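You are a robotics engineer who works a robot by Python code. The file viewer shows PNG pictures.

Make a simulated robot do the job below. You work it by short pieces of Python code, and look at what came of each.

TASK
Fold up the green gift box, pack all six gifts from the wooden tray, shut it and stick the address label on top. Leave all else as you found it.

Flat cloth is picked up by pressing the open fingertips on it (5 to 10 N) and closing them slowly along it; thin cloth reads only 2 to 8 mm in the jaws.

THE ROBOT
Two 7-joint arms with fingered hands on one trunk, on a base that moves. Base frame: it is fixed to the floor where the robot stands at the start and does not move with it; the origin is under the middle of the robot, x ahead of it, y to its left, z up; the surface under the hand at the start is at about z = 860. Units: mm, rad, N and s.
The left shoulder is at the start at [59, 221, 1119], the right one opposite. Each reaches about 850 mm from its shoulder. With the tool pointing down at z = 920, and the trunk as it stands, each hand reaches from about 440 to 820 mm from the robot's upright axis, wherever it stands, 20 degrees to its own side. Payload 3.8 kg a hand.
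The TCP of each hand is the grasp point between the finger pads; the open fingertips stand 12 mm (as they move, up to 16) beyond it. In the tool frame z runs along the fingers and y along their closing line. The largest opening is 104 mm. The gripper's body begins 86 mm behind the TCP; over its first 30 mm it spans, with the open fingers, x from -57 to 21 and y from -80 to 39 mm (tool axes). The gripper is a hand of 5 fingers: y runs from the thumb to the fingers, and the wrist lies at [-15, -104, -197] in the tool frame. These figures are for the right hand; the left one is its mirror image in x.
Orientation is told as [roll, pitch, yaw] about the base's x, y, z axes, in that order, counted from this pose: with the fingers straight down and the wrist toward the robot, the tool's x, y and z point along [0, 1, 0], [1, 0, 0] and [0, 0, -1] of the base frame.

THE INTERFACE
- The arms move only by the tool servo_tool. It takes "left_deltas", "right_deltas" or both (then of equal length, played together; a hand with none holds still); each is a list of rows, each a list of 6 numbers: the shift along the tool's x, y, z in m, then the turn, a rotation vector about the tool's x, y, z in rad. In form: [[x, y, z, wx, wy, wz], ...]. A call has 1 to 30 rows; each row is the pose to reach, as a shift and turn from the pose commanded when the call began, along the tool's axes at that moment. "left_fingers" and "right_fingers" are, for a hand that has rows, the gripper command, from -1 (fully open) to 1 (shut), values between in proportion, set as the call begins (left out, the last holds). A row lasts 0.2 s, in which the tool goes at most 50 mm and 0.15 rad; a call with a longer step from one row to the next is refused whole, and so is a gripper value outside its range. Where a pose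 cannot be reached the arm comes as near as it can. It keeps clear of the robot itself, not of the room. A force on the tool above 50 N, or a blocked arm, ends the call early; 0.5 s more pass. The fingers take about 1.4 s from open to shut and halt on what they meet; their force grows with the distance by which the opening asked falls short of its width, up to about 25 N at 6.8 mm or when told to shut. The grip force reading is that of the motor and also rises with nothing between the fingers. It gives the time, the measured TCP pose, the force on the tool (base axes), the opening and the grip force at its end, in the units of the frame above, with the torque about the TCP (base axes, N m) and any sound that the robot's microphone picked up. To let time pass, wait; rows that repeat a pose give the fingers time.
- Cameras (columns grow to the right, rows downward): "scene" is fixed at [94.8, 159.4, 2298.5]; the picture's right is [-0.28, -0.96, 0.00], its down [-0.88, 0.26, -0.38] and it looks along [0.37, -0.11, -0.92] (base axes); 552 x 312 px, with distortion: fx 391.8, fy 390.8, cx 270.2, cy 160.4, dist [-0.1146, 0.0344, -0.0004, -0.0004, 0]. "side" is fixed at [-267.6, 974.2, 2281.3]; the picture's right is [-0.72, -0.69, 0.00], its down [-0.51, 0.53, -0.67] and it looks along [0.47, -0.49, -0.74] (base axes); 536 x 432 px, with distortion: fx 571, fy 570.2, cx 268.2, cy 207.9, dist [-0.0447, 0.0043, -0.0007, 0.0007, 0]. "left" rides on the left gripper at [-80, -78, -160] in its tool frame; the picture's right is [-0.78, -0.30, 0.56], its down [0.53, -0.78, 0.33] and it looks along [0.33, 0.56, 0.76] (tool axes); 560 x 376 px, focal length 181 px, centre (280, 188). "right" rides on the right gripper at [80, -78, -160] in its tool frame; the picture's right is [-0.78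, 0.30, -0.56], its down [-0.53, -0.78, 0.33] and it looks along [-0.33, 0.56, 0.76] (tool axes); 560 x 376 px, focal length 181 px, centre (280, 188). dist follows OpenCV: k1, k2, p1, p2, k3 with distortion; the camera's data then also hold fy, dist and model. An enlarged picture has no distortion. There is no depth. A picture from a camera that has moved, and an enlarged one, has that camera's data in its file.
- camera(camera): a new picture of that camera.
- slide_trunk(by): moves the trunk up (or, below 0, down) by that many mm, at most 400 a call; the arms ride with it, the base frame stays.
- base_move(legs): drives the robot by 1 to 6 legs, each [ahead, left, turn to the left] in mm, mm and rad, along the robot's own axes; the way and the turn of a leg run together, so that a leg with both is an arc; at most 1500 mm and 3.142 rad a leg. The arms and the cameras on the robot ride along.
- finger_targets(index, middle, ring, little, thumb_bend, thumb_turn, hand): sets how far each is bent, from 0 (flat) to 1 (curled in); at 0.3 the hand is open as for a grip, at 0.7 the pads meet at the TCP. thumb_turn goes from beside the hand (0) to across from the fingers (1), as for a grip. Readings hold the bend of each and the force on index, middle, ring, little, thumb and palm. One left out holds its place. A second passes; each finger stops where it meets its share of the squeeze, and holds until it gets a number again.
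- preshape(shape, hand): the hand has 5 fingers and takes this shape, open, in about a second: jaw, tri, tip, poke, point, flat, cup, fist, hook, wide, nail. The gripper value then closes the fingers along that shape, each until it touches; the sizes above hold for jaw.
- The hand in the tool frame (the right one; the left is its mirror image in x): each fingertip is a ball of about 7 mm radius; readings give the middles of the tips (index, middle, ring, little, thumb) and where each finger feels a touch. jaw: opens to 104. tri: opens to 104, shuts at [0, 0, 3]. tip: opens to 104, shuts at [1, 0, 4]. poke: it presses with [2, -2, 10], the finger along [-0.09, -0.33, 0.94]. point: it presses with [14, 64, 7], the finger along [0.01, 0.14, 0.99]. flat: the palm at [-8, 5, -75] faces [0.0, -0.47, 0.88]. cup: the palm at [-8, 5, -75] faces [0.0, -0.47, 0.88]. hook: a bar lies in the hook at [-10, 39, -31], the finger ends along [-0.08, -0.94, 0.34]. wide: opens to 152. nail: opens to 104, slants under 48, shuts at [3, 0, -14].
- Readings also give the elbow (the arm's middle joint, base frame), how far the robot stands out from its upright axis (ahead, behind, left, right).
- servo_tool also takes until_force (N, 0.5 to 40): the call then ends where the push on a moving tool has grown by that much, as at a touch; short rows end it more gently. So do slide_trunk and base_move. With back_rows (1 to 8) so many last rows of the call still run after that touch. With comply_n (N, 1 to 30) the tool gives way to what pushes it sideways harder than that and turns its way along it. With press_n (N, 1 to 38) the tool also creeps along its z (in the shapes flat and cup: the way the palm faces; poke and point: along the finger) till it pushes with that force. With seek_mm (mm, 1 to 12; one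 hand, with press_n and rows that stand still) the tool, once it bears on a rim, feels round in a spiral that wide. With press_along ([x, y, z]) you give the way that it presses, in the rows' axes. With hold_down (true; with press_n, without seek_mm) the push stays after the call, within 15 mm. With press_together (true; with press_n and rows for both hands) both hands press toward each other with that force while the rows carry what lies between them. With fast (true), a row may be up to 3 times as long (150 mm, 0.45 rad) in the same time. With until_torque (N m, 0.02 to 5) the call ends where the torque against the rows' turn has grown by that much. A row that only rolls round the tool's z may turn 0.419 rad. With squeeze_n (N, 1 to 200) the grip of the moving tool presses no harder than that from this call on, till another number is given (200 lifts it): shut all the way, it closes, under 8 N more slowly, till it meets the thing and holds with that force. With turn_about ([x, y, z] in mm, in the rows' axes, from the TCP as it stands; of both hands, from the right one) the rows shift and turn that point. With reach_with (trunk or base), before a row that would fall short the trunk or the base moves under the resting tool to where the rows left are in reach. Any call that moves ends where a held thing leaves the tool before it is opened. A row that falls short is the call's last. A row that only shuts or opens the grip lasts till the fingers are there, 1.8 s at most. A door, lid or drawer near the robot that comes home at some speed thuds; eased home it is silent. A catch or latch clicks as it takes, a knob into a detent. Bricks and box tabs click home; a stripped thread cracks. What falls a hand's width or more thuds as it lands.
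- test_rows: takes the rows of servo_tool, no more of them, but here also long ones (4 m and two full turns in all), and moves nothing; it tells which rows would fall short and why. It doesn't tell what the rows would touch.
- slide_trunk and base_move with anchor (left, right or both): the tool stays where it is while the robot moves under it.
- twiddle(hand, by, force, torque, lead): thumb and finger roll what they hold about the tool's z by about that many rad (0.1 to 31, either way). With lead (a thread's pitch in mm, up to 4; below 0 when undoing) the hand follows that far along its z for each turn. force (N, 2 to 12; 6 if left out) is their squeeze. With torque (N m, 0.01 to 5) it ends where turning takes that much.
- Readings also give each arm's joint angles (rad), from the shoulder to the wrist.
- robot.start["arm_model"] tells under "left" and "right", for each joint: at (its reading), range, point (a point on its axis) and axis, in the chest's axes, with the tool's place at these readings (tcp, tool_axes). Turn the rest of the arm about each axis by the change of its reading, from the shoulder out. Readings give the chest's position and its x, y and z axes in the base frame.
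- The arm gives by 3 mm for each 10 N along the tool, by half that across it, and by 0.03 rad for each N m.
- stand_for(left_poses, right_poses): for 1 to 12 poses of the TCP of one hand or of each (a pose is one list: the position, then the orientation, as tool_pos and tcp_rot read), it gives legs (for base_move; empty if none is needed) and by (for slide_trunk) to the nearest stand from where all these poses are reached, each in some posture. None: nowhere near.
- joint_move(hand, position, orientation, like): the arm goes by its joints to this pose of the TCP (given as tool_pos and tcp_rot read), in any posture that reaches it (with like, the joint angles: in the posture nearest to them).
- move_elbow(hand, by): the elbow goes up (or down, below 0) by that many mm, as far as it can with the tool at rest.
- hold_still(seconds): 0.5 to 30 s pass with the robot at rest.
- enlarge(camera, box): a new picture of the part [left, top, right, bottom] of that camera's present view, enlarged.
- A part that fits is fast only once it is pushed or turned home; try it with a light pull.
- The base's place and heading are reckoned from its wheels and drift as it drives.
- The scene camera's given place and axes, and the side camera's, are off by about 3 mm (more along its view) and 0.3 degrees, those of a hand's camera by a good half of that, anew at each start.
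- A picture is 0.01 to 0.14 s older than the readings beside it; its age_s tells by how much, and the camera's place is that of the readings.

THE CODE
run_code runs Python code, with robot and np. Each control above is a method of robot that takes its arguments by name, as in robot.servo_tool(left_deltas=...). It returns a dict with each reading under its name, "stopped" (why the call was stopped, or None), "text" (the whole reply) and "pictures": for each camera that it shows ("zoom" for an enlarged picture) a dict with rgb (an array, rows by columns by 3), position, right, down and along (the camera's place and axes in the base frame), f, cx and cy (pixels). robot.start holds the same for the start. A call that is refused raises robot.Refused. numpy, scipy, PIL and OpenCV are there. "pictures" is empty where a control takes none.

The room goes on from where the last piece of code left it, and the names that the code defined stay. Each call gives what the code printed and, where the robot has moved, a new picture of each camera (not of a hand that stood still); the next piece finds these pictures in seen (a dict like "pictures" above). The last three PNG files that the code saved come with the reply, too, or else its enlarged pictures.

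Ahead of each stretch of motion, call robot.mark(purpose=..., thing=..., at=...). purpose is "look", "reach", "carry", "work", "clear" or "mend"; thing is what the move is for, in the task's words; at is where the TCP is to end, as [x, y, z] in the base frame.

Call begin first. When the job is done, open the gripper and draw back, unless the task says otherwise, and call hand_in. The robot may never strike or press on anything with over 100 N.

Request:
begin()

```text
The code runs in /workdir/runs/start0.
t: 0.0
left_tool_pos: [499.7, 208.7, 1150.6]
left_tcp_rot: [0.002, 0.0, 0.0]
left_ft_force: [0.5, -0.1, 0.7]
left_ft_torque: [0.01, -0.02, 0.02]
left_grip_width: 103.7
left_grip_force: 0.1
left_shape: jaw
left_bend: [0.3, 0.3, 0.3, 0.3, 0.3, 0.97]
left_finger forces: [0.0, 0.0, 0.1, 0.0, 0.0, 0.0]
left_fingertips: [[-5.9, 58.3, 2.9], [11.1, 59.1, 3.9], [28.4, 60.3, -0.1], [43.0, 56.4, -19.3], [-0.5, -59.3, 2.0]]
left_joint angles: [1.6, 0.808, -0.668, 1.918, 1.145, -1.969, 0.782]
left_elbow: [277.8, 423.0, 1112.4]
right_tool_pos: [511.6, -261.9, 1151.4]
right_tcp_rot: [0.0, 0.0, -0.001]
right_ft_force: [0.2, -0.3, -0.7]
right_ft_torque: [0.0, 0.03, -0.02]
right_grip_width: 103.6
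right_grip_force: 0.0
right_shape: jaw
right_bend: [0.3, 0.3, 0.3, 0.3, 0.3, 0.97]
right_finger forces: [0.0, 0.0, 0.0, 0.0, 0.1, 0.1]
right_fingertips: [[6.4, 58.3, 3.1], [-10.9, 59.1, 4.0], [-28.0, 58.6, 0.4], [-42.8, 56.5, -18.6], [-0.3, -59.5, 1.8]]
right_joint angles: [1.599, 0.935, -0.661, 1.854, -1.946, 1.89, -2.492]
right_elbow: [248.4, -446.0, 1116.6]
trunk travel left (down, up): [-200.0, 256.0]
robot x, y, heading: [-0.6, 0.6, 0.002]
stands out: [587.0, 316.0, 500.0, 525.0]
chest position: [19.6, -0.1, 1125.3]
chest axes: [[0.9851, 0.0, -0.1722], [0.0, 1.0, 0.0], [0.1722, 0.0, 0.9851]]
at 0 s; pictures: scene, right, left, side
```

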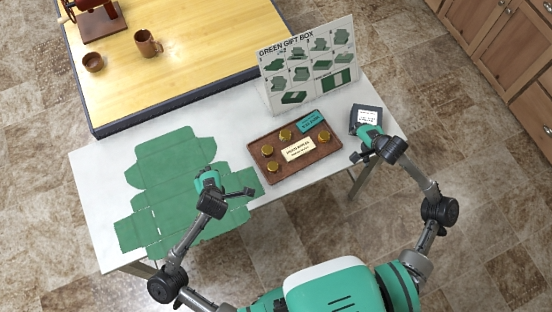

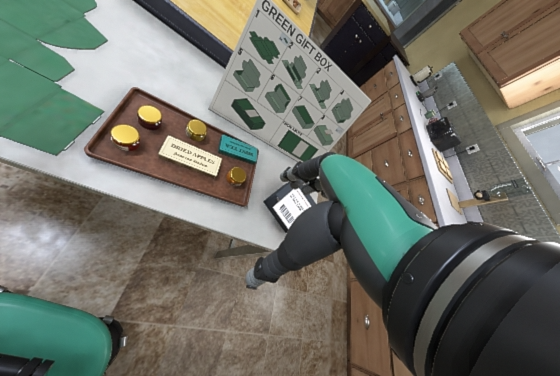

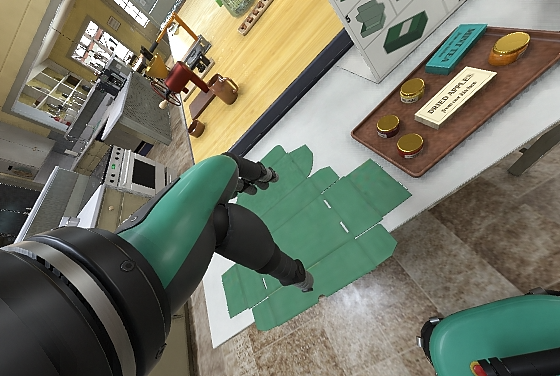

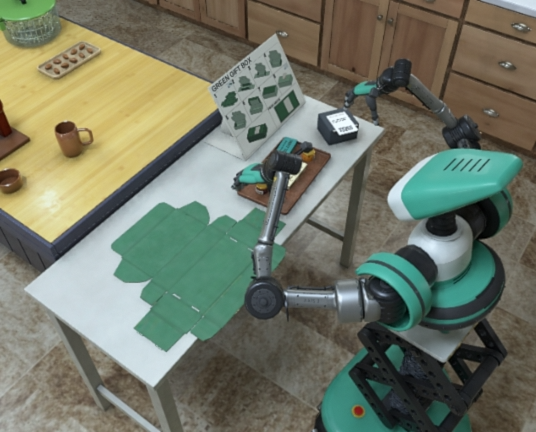

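```python
from PIL import Image
import cv2, json
print(robot.start.keys())
print({k:(v if k!='rgb' else v.shape) for k,v in robot.start['pictures']['scene'].items()})
r=robot.enlarge(camera='scene',box=[250,10,370,125]); Image.fromarray(r['pictures']['zoom']['rgb']).save('a.png'); print(r['text'])
print({k:(v if k!='rgb' else v.shape) for k,v in r['pictures']['zoom'].items()})
r=robot.enlarge(camera='right',box=[205,0,375,170]); Image.fromarray(r['pictures']['zoom']['rgb']).save('b.png')
r=robot.enlarge(camera='side',box=[200,25,315,165]); Image.fromarray(r['pictures']['zoom']['rgb']).save('c.png')
print(robot.start['arm_model'])
```

```text
dict_keys(['stopped', 'text', 't', 'left_tool_pos', 'left_tcp_rot', 'left_ft_force', 'left_ft_torque', 'left_grip_width', 'left_grip_force', 'left_shape', 'left_bend', 'left_finger forces', 'left_fingertips', 'left_joint angles', 'left_elbow', 'right_tool_pos', 'right_tcp_rot', 'right_ft_force', 'right_ft_torque', 'right_grip_width', 'right_grip_force', 'right_shape', 'right_bend', 'right_finger forces', 'right_fingertips', 'right_joint angles', 'right_elbow', 'trunk travel left (down, up)', 'robot x, y, heading', 'stands out', 'chest position', 'chest axes', 'pictures', 'arm_model'])
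{'position': array([  94.8,  159.4, 2298.5]), 'right': array([-0.2844, -0.9587,  0.    ]), 'down': array([-0.8849,  0.2625, -0.3848]), 'along': array([ 0.3689, -0.1094, -0.923 ]), 'f': 391.8, 'cx': 270.2, 'cy': 160.4, 'fy': 390.8, 'dist': array([-0.1146,  0.0344, -0.0004, -0.0004,  0.    ]), 'model': 'radial', 'age_s': 0.027, 'rgb': (312, 552, 3)}
2.64 times; it has an f, cx and cy of its own
{'position': array([  94.8,  159.4, 2298.5]), 'right': array([-0.2844, -0.9587,  0.    ]), 'down': array([-0.8849,  0.2625, -0.3848]), 'along': array([ 0.3689, -0.1094, -0.923 ]), 'f': 1036.0, 'cx': 167.8, 'cy': 408.3, 'age_s': 0.027, 'rgb': (315, 552, 3)}
{'left': {'at': [1.60099, 0.80861, -0.66881, 1.91847, 1.14581, -1.96908, 0.78156], 'range': [[-1.15192, 2.96706], [-0.40143, 2.56563], [-2.56563, 2.56563], [0.03491, 2.51327], [-2.86234, 2.86234], [-2.00713, 2.00713], [-3.00197, 3.00197]], 'point': [[39.6, 152.1, 0.2], [39.6, 221.1, 0.2], [100.1, 284.5, 2.1], [253.7, 419.7, 30.0], [294.4, 367.4, 116.6], [331.0, 222.6, 282.3], [371.1, 222.6, 244.7]], 'axis': [[0.0, -1.0, 0.0], [-0.0305, 0.0, 0.9995], [-0.6901, -0.7234, -0.021], [0.5862, -0.5417, -0.6025], [-0.1639, 0.649, -0.743], [-0.4811, -0.7101, -0.5141], [-0.7302, 0.0001, 0.6832]], 'slides': [False, False, False, False, False, False, False], 'tcp': [467.8, 207.6, 105.9], 'tool_axes': [[-0.0001, 1.0, -0.0003], [0.9851, 0.0002, 0.172], [0.172, -0.0003, -0.9851]]}, 'right': {'at': [1.59872, 0.9348, -0.66096, 1.85337, -1.94674, 1.89037, -2.49198], 'range': [[-1.15192, 2.96706], [-0.40143, 2.56563], [-2.56563, 2.56563], [0.03491, 2.51327], [-2.86234, 2.86234], [-2.00713, 2.00713], [-3.00197, 3.00197]], 'point': [[39.6, -152.1, 0.2], [39.6, -221.1, 0.2], [91.7, -291.6, 1.7], [227.0, -445.2, 28.9], [277.9, -404.8, 116.4], [341.9, -276.6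, 287.4], [382.1, -276.6, 249.8]], 'axis': [[0.0, -1.0, 0.0], [0.0283, 0.0, -0.9996], [0.5938, -0.8044, 0.0168], [-0.6521, -0.4689, 0.5957], [0.2871, 0.5745, 0.7665], [-0.4132, 0.7962, -0.442], [0.7302, -0.0003, -0.6833]], 'slides': [False, False, False, False, False, False, False], 'tcp': [478.7, -261.7, 111.0], 'tool_axes': [[0.0001, 1.0, -0.0003], [0.9851, 0.0, 0.172], [0.172, -0.0003, -0.9851]]}}
at 0 s; pictures: a.png, b.png, c.png
```

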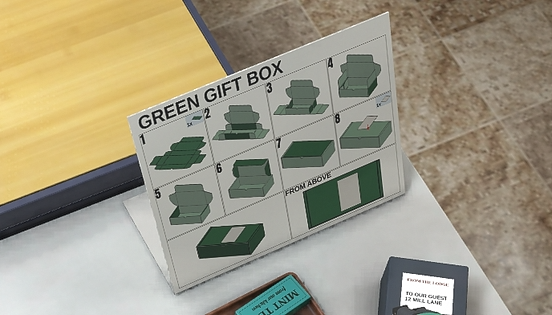

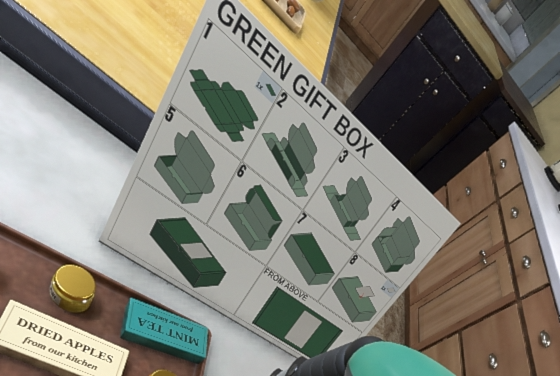

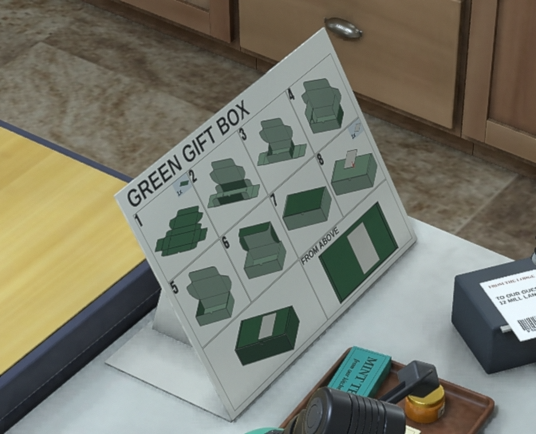

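```python
def zoom(cam,box,name=None,scale=1):
    r=robot.enlarge(camera=cam,box=list(map(int,box))); p=r['pictures']['zoom']
    if name:
        im=Image.fromarray(p['rgb'])
        if scale!=1: im=im.resize((int(im.width*scale),int(im.height*scale)),Image.LANCZOS)
        im.save(name)
    return p
a=zoom('scene',[255,30,315,75],'a.png',2)
a=zoom('scene',[300,20,360,65],'b.png',2)
a=zoom('scene',[262,62,322,107],'c.png',2)
```

```text
at 0 s; pictures: a.png, b.png, c.png
```

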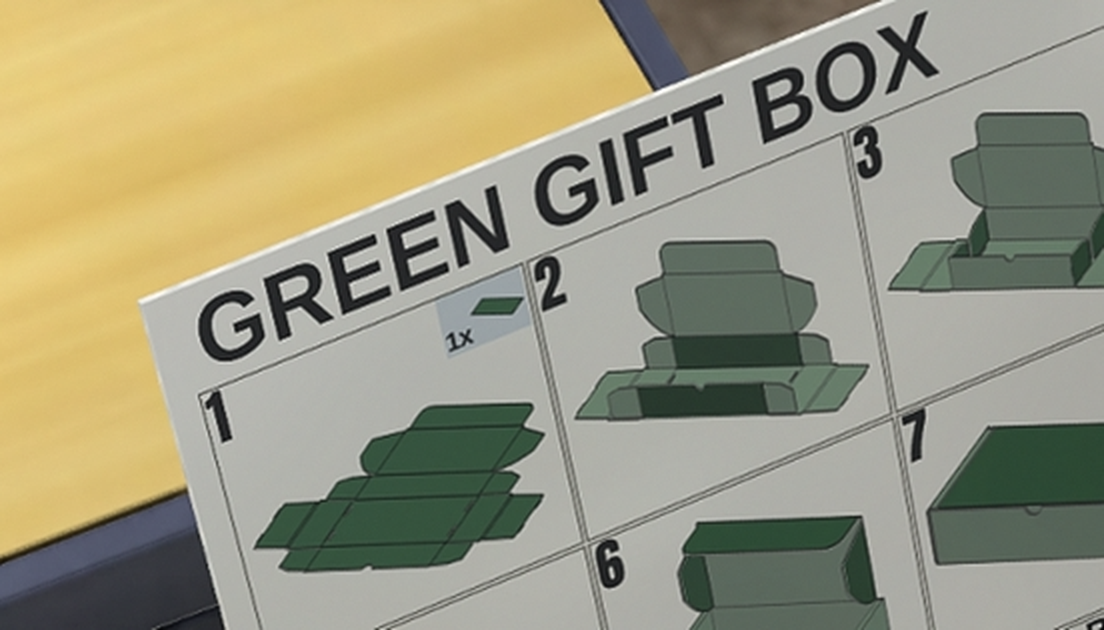

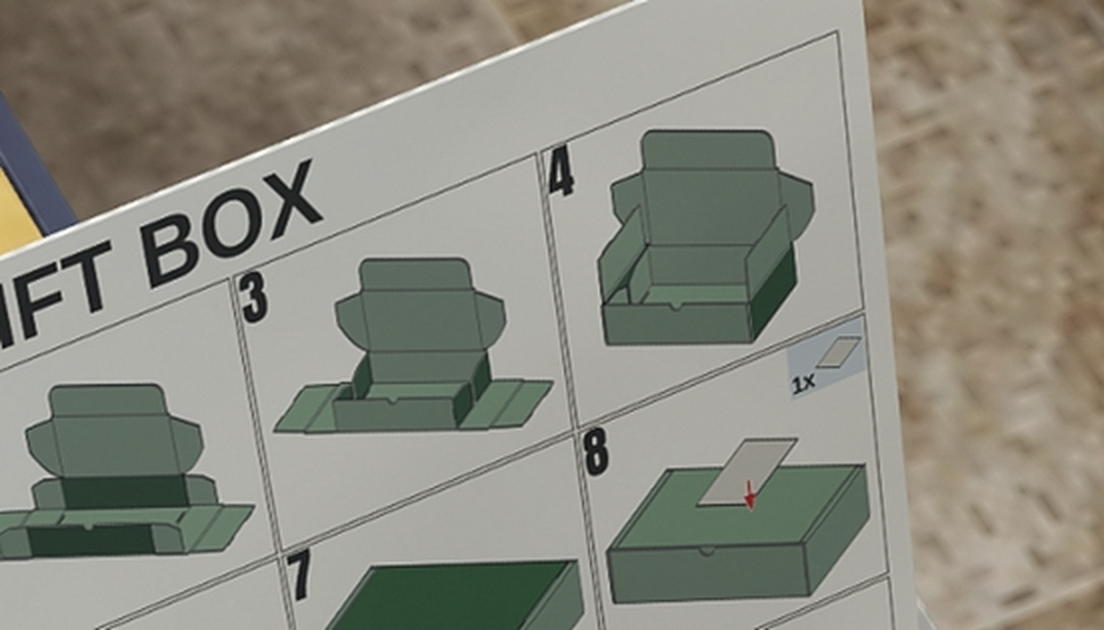

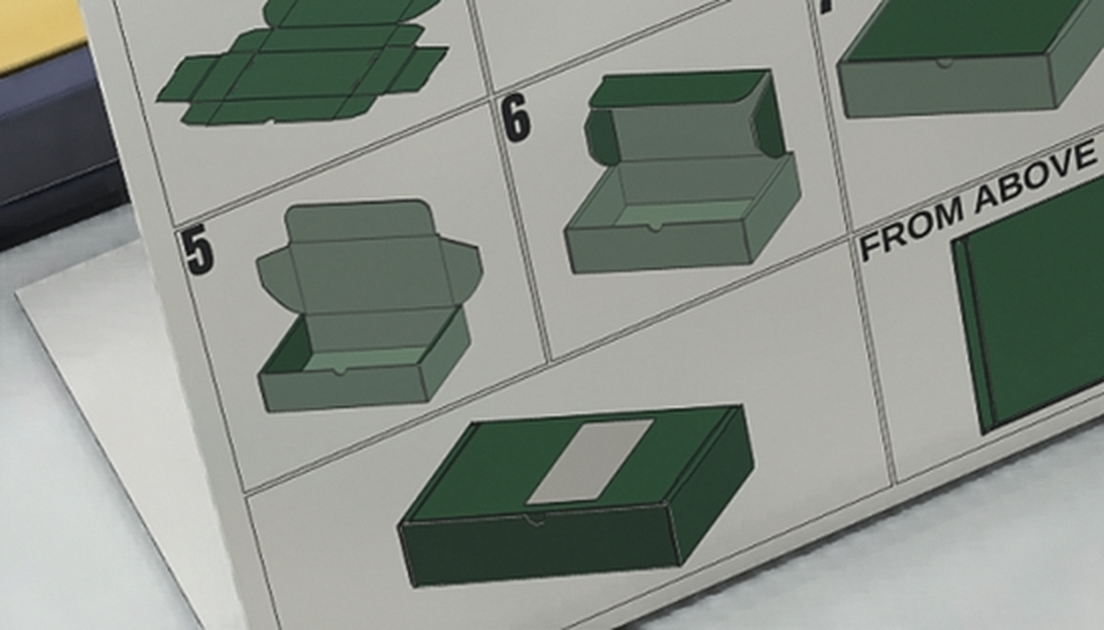

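```python
a=zoom('right',[235,10,315,70],'a.png',2)
a=zoom('right',[265,40,345,100],'b.png',2)
a=zoom('side',[215,40,305,135],'c.png',2)
```

```text
at 0 s; pictures: a.png, b.png, c.png
```

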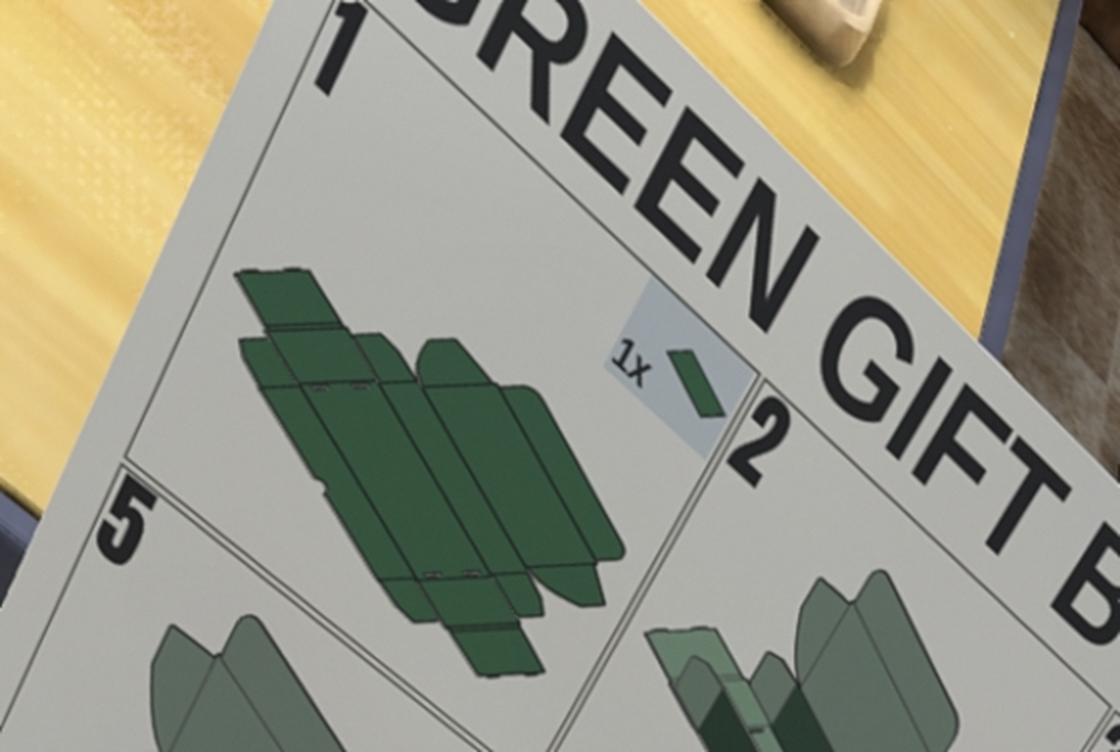

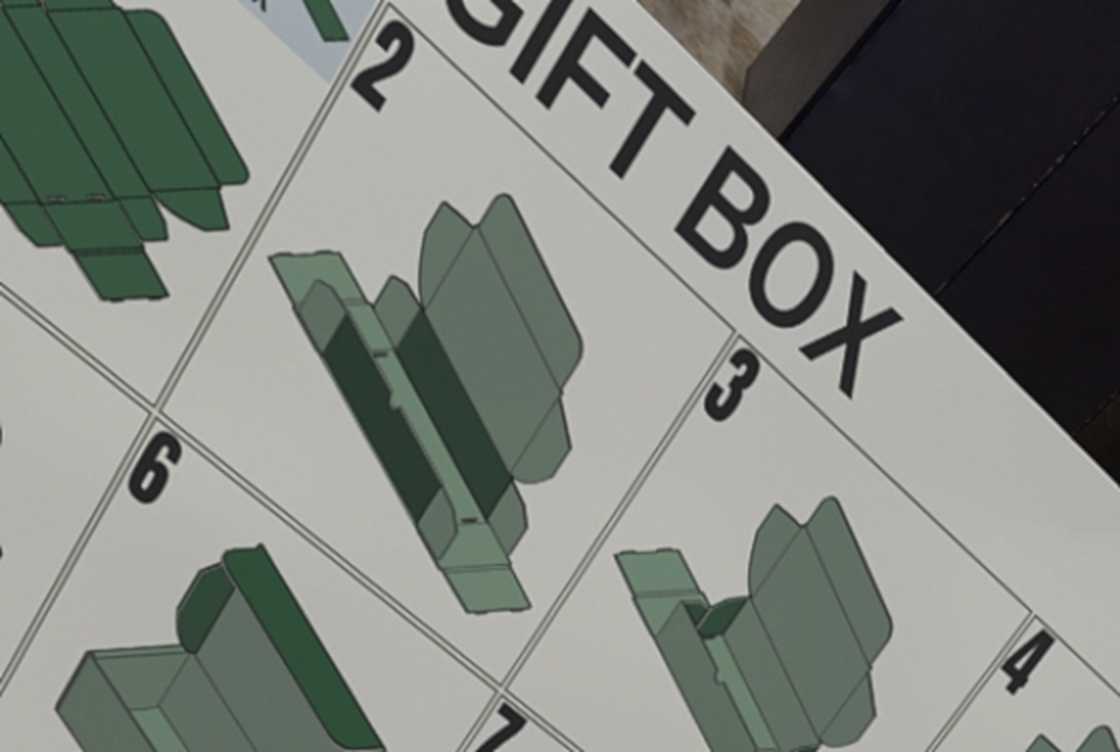

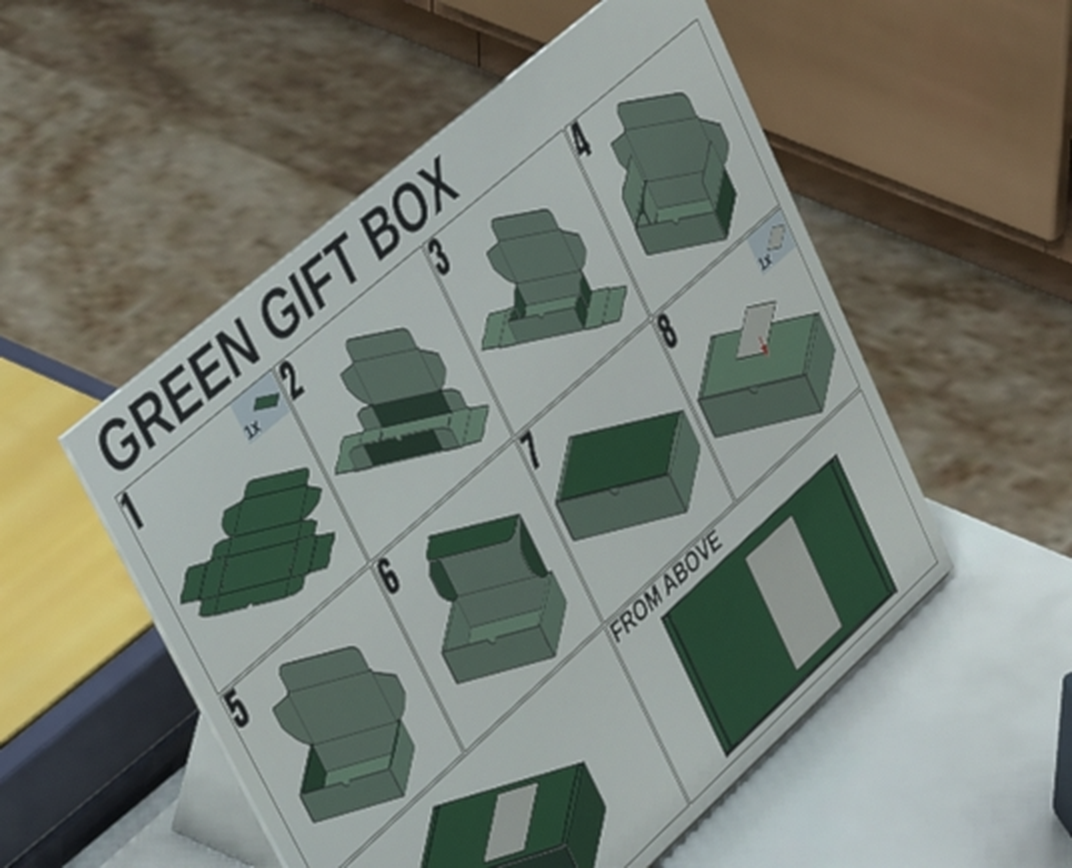

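```python
def proj(p,P):
    P=np.asarray(P,float); d=P-p['position']
    x=d@p['right']; y=d@p['down']; z=d@p['along']
    x=x/z; y=y/z
    if 'dist' in p and p['dist'] is not None:
        k1,k2,p1,p2,k3=p['dist']; r2=x*x+y*y; k=1+k1*r2+k2*r2*r2+k3*r2**3
        x,y=x*k+2*p1*x*y+p2*(r2+2*x*x), y*k+p1*(r2+2*y*y)+2*p2*x*y
    u=p['f']*x+p['cx']; v=p.get('fy',p['f'])*y+p['cy']
    u=np.where(z>0,u,-1e4)
    return np.stack([u,v],-1)
def ray(p,uv):
    x=(uv[0]-p['cx'])/p['f']; y=(uv[1]-p['cy'])/p.get('fy',p['f'])
    if 'dist' in p and p['dist'] is not None:
        o=cv2.undistortPoints(np.array([[[x,y]]],float),np.eye(3),np.array(p['dist'],float))[0,0]; x,y=o
    d=p['along']+x*p['right']+y*p['down']; return d/np.linalg.norm(d)
def back(p,uv,z=860):
    d=ray(p,uv); t=(z-p['position'][2])/d[2]; return p['position']+t*d
def tri(*obs):
    A=np.zeros((3,3));b=np.zeros(3)
    for p,uv in obs:
        d=ray(p,uv);M=np.eye(3)-np.outer(d,d);A+=M;b+=M@p['position']
    X=np.linalg.solve(A,b)
    res=[np.linalg.norm(np.cross(X-p['position'],ray(p,uv))) for p,uv in obs]
    return X,np.round(res,1)
def zoomw(cam,pts,name=None,scale=1,margin=3):
    p=robot.camera(camera=cam)['pictures'][cam]
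    uv=proj(p,np.array(pts,float)); H,W=p['rgb'].shape[:2]
    box=[max(0,uv[:,0].min()-margin),max(0,uv[:,1].min()-margin),min(W,uv[:,0].max()+margin),min(H,uv[:,1].max()+margin)]
    return zoom(cam,box,name,scale)
def ortho(ps,xr,yr,z=860,s=2,name=None,grid=50):
    # top view: up = +x, left = +y
    if isinstance(ps,dict): ps=[ps]
    xs=np.arange(xr[1],xr[0],-1/s); ys=np.arange(yr[1],yr[0],-1/s)
    X,Y=np.meshgrid(xs,ys,indexing='ij'); P=np.stack([X,Y,np.full_like(X,z)],-1)
    out=np.zeros(X.shape+(3,),np.uint8)
    for p in ps:
        uv=proj(p,P).astype(np.float32); H,W=p['rgb'].shape[:2]
        im=cv2.remap(np.ascontiguousarray(p['rgb']),uv[...,0]-0.5,uv[...,1]-0.5,cv2.INTER_CUBIC)
        m=(uv[...,0]>2)&(uv[...,0]<W-2)&(uv[...,1]>2)&(uv[...,1]<H-2)
        out[m]=im[m]
    if grid:
        for x in range(int(np.ceil(xr[0]/grid)*grid),int(xr[1]),grid):
            r=int(round((xr[1]-x)*s)); cv2.line(out,(0,r),(12,r),(255,0,0),1); cv2.putText(out,str(x),(14,r+4),0,0.4,(255,0,0),1)
            for y in range(int(np.ceil(yr[0]/grid)*grid),int(yr[1]),grid):
                c=int(round((yr[1]-y)*s)); cv2.drawMarker(out,(c,r),(255,0,0),cv2.MARKER_CROSS,5,1)
        for y in range(int(np.ceil(yr[0]/grid)*grid),int(yr[1]),grid):
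            c=int(round((yr[1]-y)*s)); cv2.line(out,(c,0),(c,12),(255,0,0),1); cv2.putText(out,str(y),(c-12,24),0,0.4,(255,0,0),1)
    if name: Image.fromarray(out).save(name)
    return out
def tiles(cam,pts,k=4):
    p=robot.camera(camera=cam)['pictures'][cam]
    uv=proj(p,np.array(pts,float)); H,W=p['rgb'].shape[:2]
    u0,v0=np.maximum(uv.min(0),0); u1,v1=np.minimum(uv.max(0),[W,H])
    w,h=W/k,H/k; out=[p]
    nu=max(1,int(np.ceil((u1-u0)/(w*0.92)))); nv=max(1,int(np.ceil((v1-v0)/(h*0.92))))
    for a in np.linspace(u0,max(u0,u1-w),nu):
        for b in np.linspace(v0,max(v0,v1-h),nv):
            a=min(a,W-w); b=min(b,H-h)
            out.append(zoom(cam,[a,b,a+w,b+h]))
    return out
def rect(xr,yr,z=860): return [[x,y,z] for x in xr for y in yr]
xr=(330,950);yr=(30,680)
T0={}
for c,n in (('scene','a.png'),('side','b.png'),('left','c.png')):
    T0[c]=tiles(c,rect(xr,yr),4 if c!='left' else 3)
    ortho(T0[c],xr,yr,s=1.8,name=n)
```

```text
at 0 s; pictures: a.png, b.png, c.png
```

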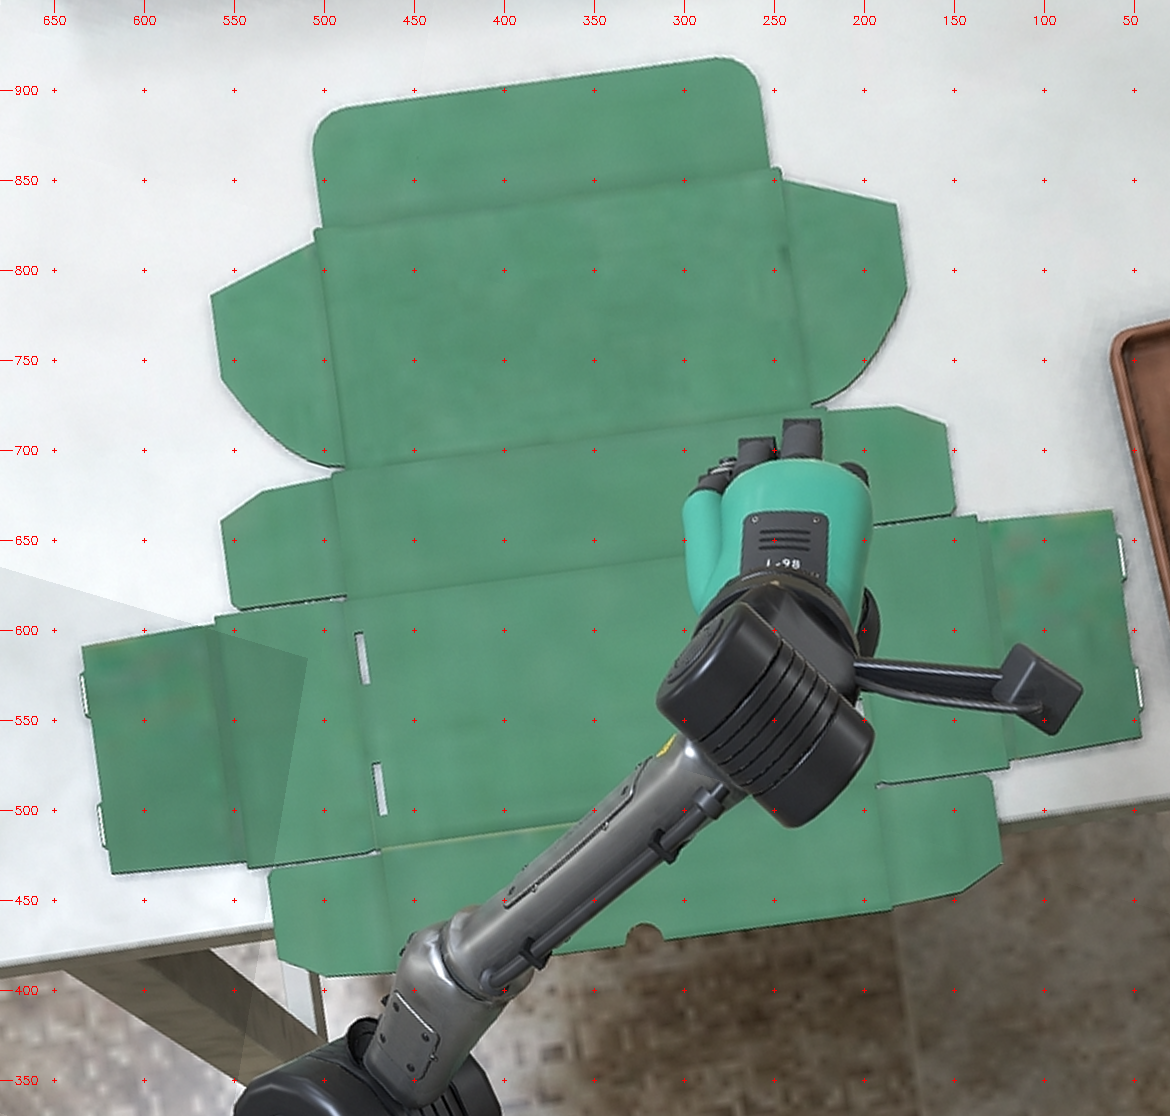

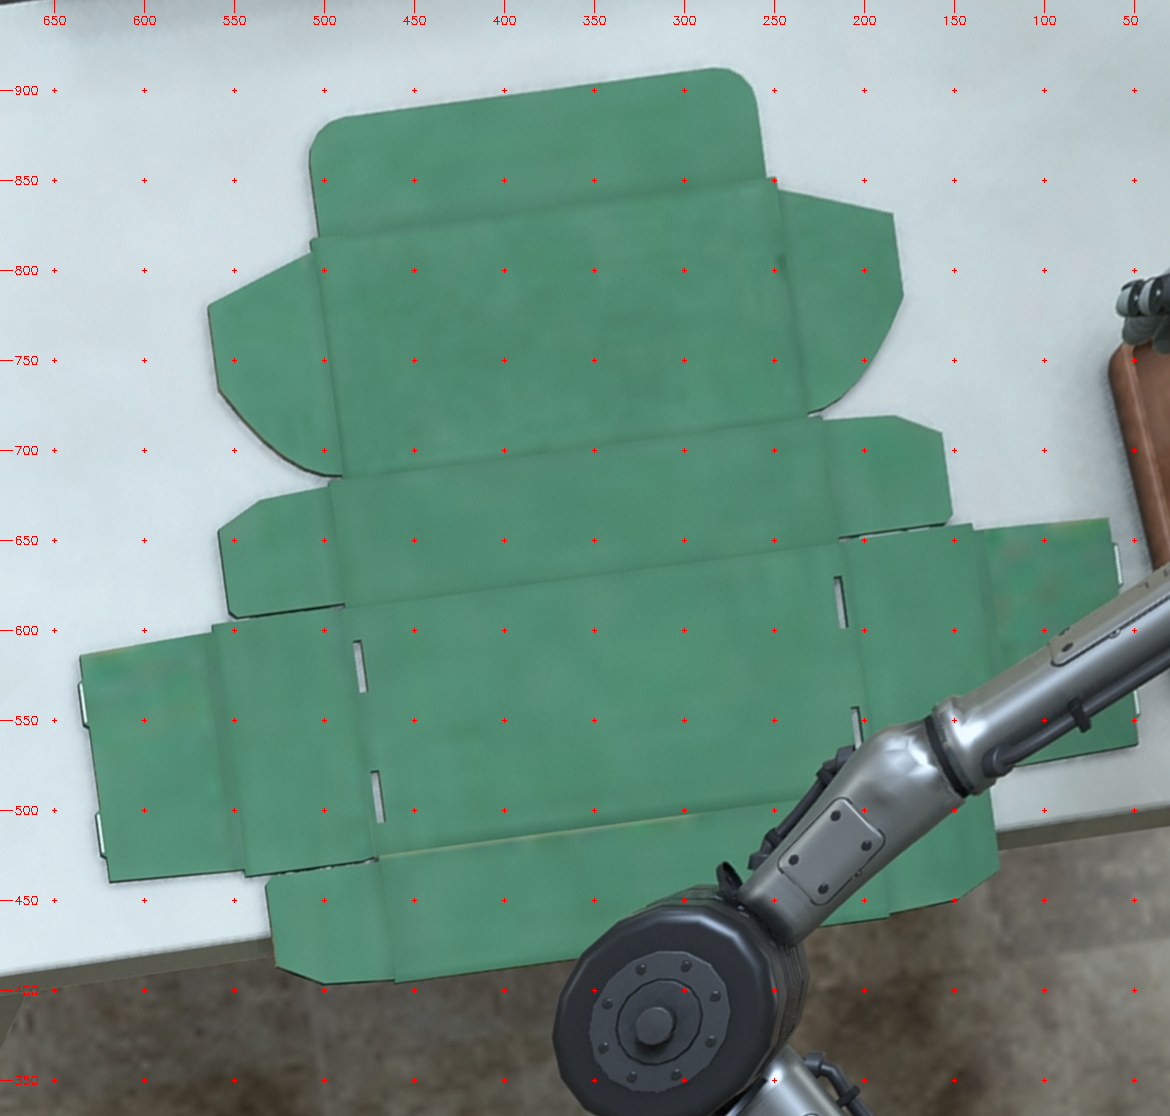

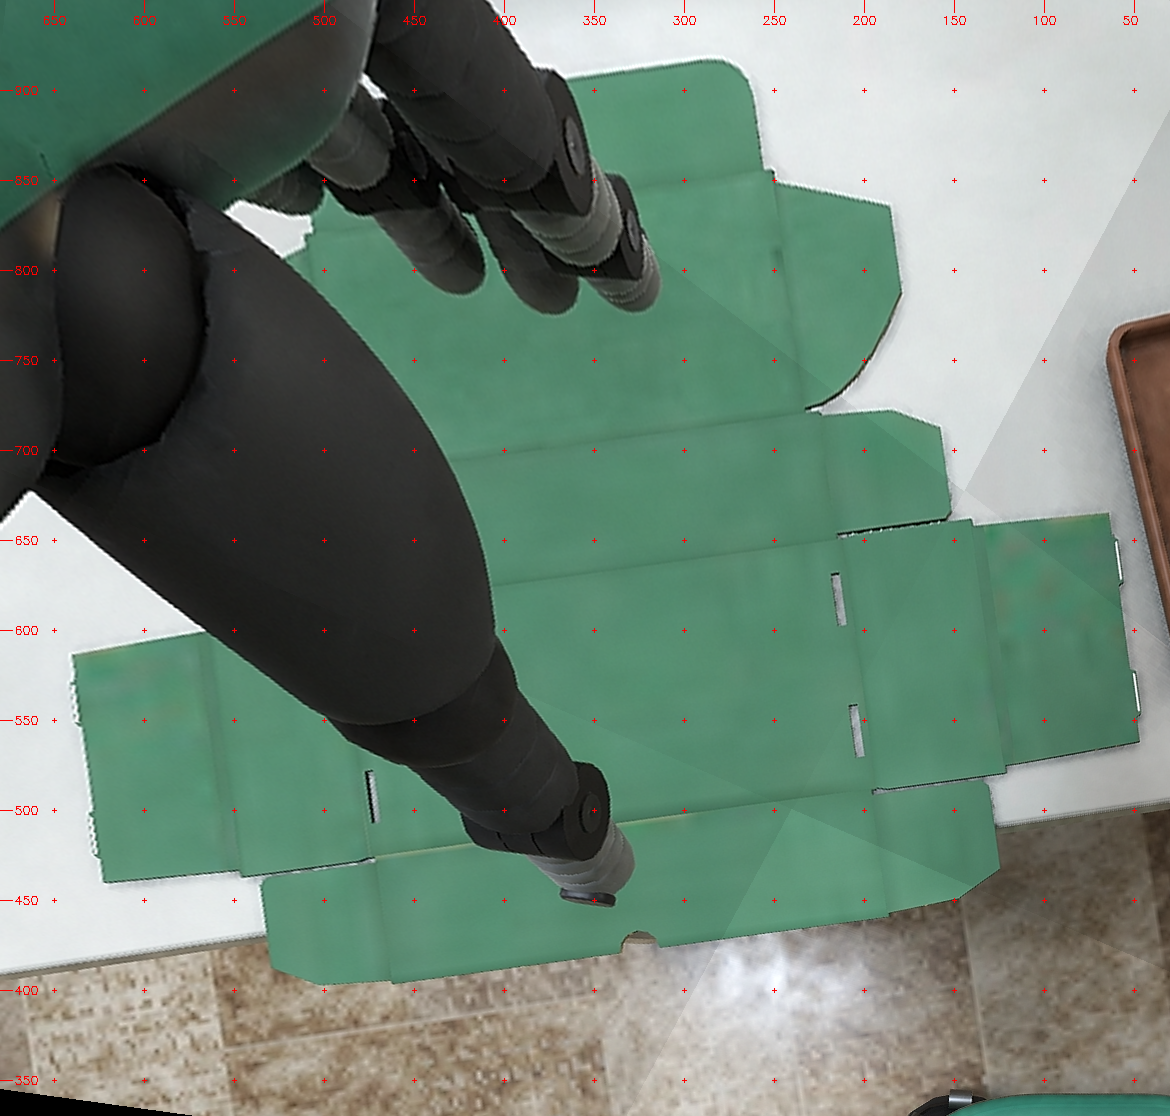

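```python
xr=(450,950);yr=(-600,100)
T1={}
T1['scene']=tiles('scene',rect(xr,yr),4)
ortho(T1['scene'],xr,yr,s=1.7,name='a.png')
zoomw('right',rect((520,830),(-320,70)),'b.png',2)
zoomw('left',rect((520,830),(-320,70)),'c.png',2)
```

```text
at 0 s; pictures: a.png, b.png, c.png
```

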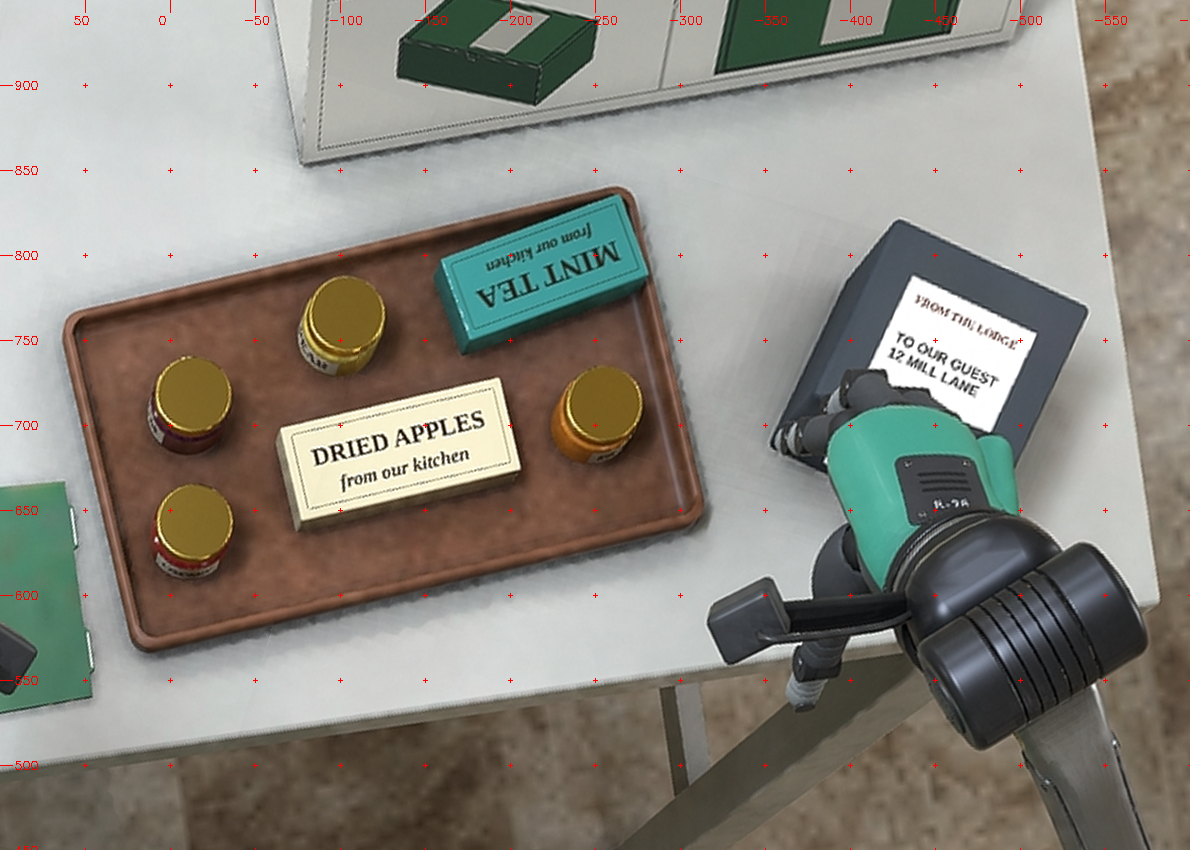

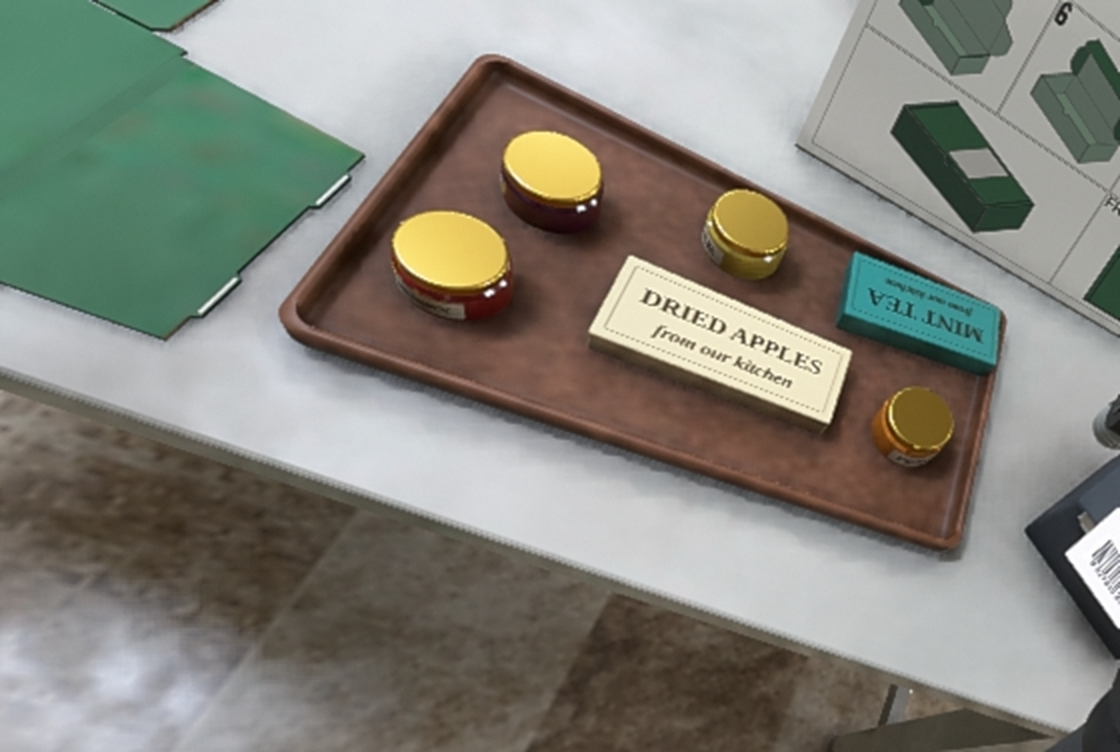

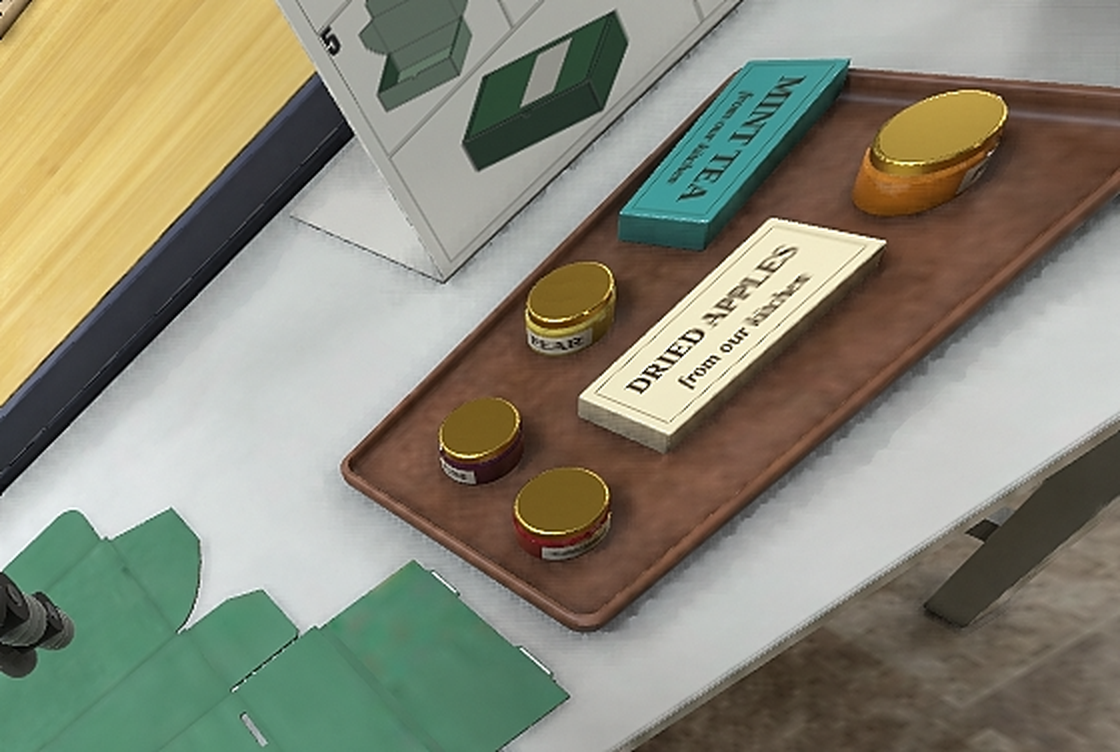

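```python
zoom('side',[305,95,375,155],'a.png',2)
zoom('right',[255,170,335,240],'b.png',2)
zoom('scene',[335,95,405,145],'c.png',2)
```

```text
at 0 s; pictures: a.png, b.png, c.png
```

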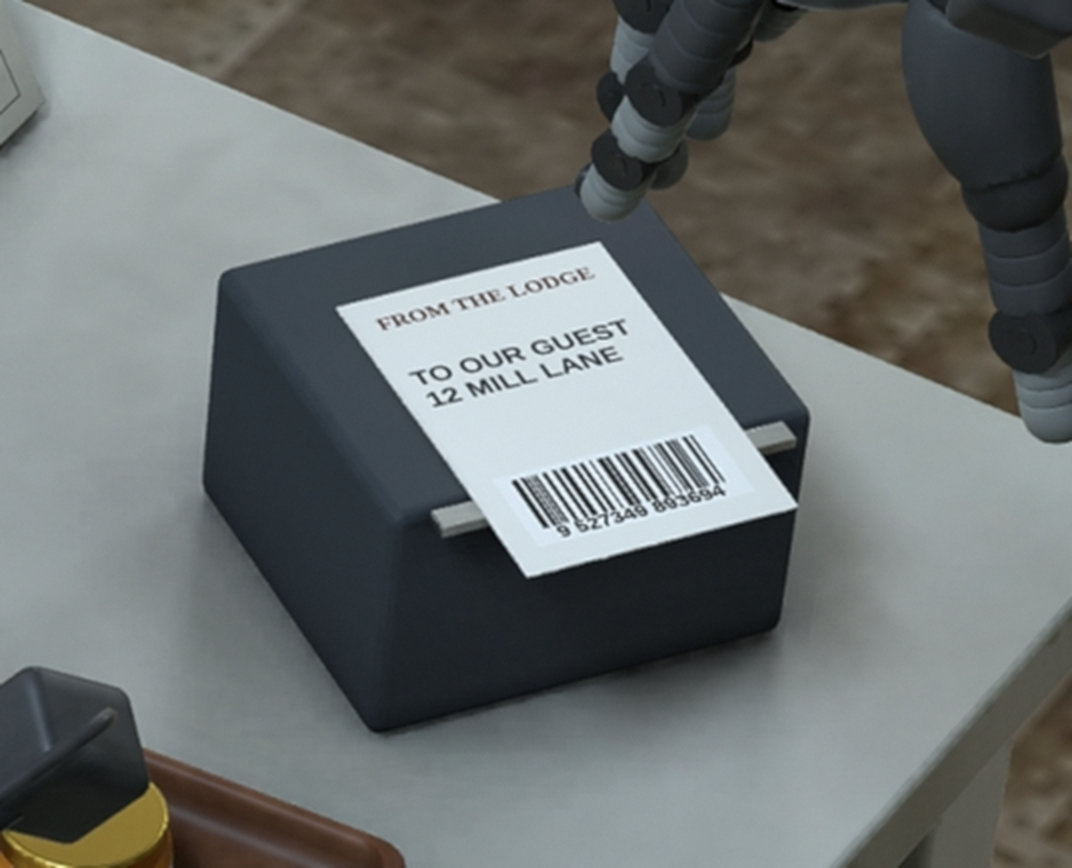

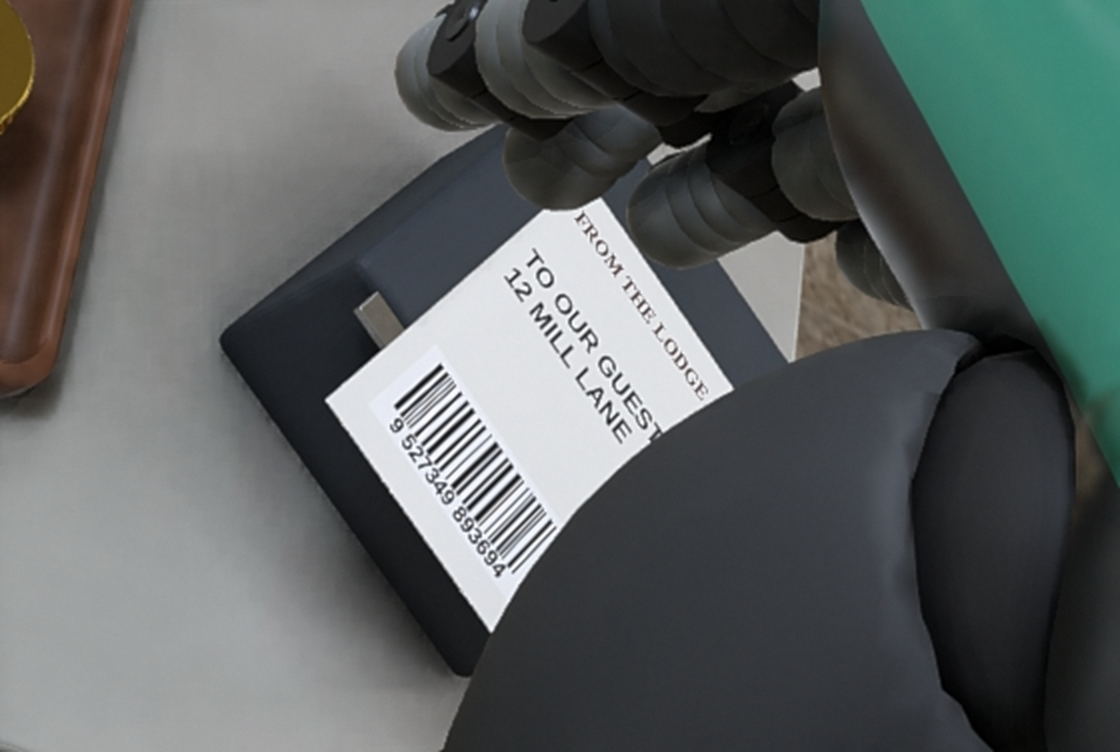

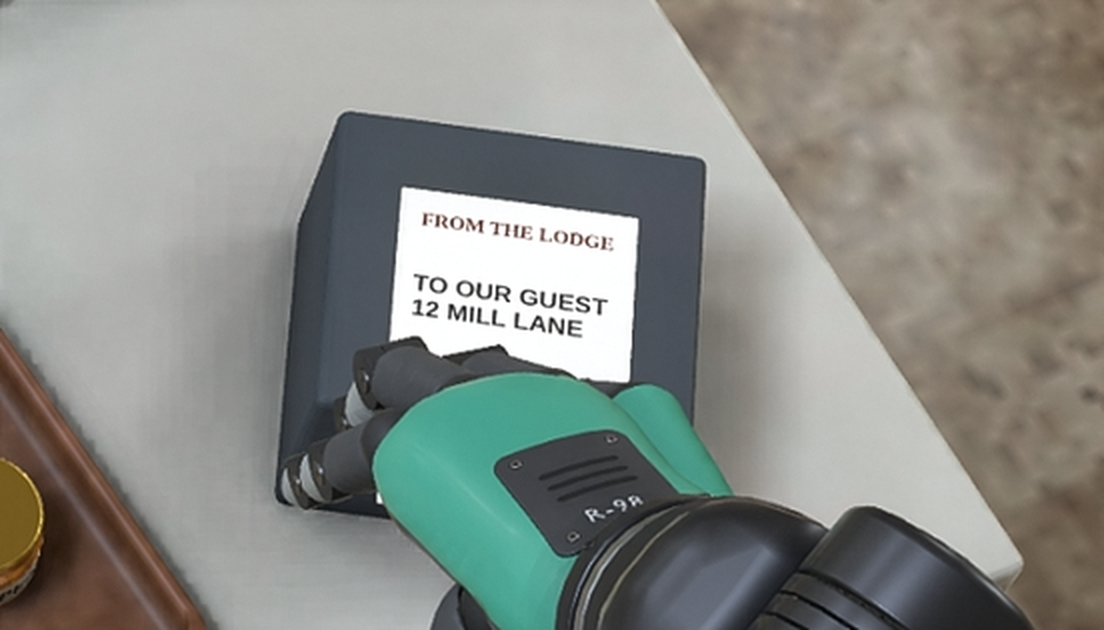

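```python
class Fr:
    def __init__(s,x,y,a,z=860): s.o=np.array([x,y,z],float); s.a=a; s.R=np.array([[np.cos(a),-np.sin(a),0],[np.sin(a),np.cos(a),0],[0,0,1]])
    def w(s,P): return np.asarray(P,float)@s.R.T+s.o
    def l(s,P): return (np.asarray(P,float)-s.o)@s.R
def orthoF(ps,F,xr,yr,z=0,s=2,name=None,grid=20):
    if isinstance(ps,dict): ps=[ps]
    xs=np.arange(xr[1],xr[0],-1/s); ys=np.arange(yr[1],yr[0],-1/s)
    X,Y=np.meshgrid(xs,ys,indexing='ij'); P=F.w(np.stack([X,Y,np.full_like(X,z)],-1))
    out=np.zeros(X.shape+(3,),np.uint8)
    for p in ps:
        uv=proj(p,P).astype(np.float32); H,W=p['rgb'].shape[:2]
        im=cv2.remap(np.ascontiguousarray(p['rgb']),uv[...,0]-0.5,uv[...,1]-0.5,cv2.INTER_CUBIC)
        m=(uv[...,0]>2)&(uv[...,0]<W-2)&(uv[...,1]>2)&(uv[...,1]<H-2)
        out[m]=im[m]
    if grid:
        for x in range(int(np.ceil(xr[0]/grid)*grid),int(xr[1]),grid):
            r=int(round((xr[1]-x)*s)); cv2.line(out,(0,r),(8,r),(255,0,0),1); cv2.putText(out,str(x),(10,r+4),0,0.35,(255,0,0),1)
            for y in range(int(np.ceil(yr[0]/grid)*grid),int(yr[1]),grid):
                c=int(round((yr[1]-y)*s)); cv2.drawMarker(out,(c,r),(255,0,0),cv2.MARKER_CROSS,3,1)
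        for y in range(int(np.ceil(yr[0]/grid)*grid),int(yr[1]),grid):
            c=int(round((yr[1]-y)*s)); cv2.line(out,(c,0),(c,8),(255,0,0),1); cv2.putText(out,str(y),(c-12,20),0,0.35,(255,0,0),1)
    if name: Image.fromarray(out).save(name)
    return out
B=Fr(563,342,np.radians(7.55))
for c,n in (('scene','a.png'),('side','b.png')):
    orthoF(T0[c],B,(-160,360),(-310,310),z=2,s=2.4,name=n)
orthoF(T0['left'],B,(-150,160),(-310,-100),z=2,s=4,name='c.png',grid=10)
```

```text
at 0 s; pictures: a.png, b.png, c.png
```

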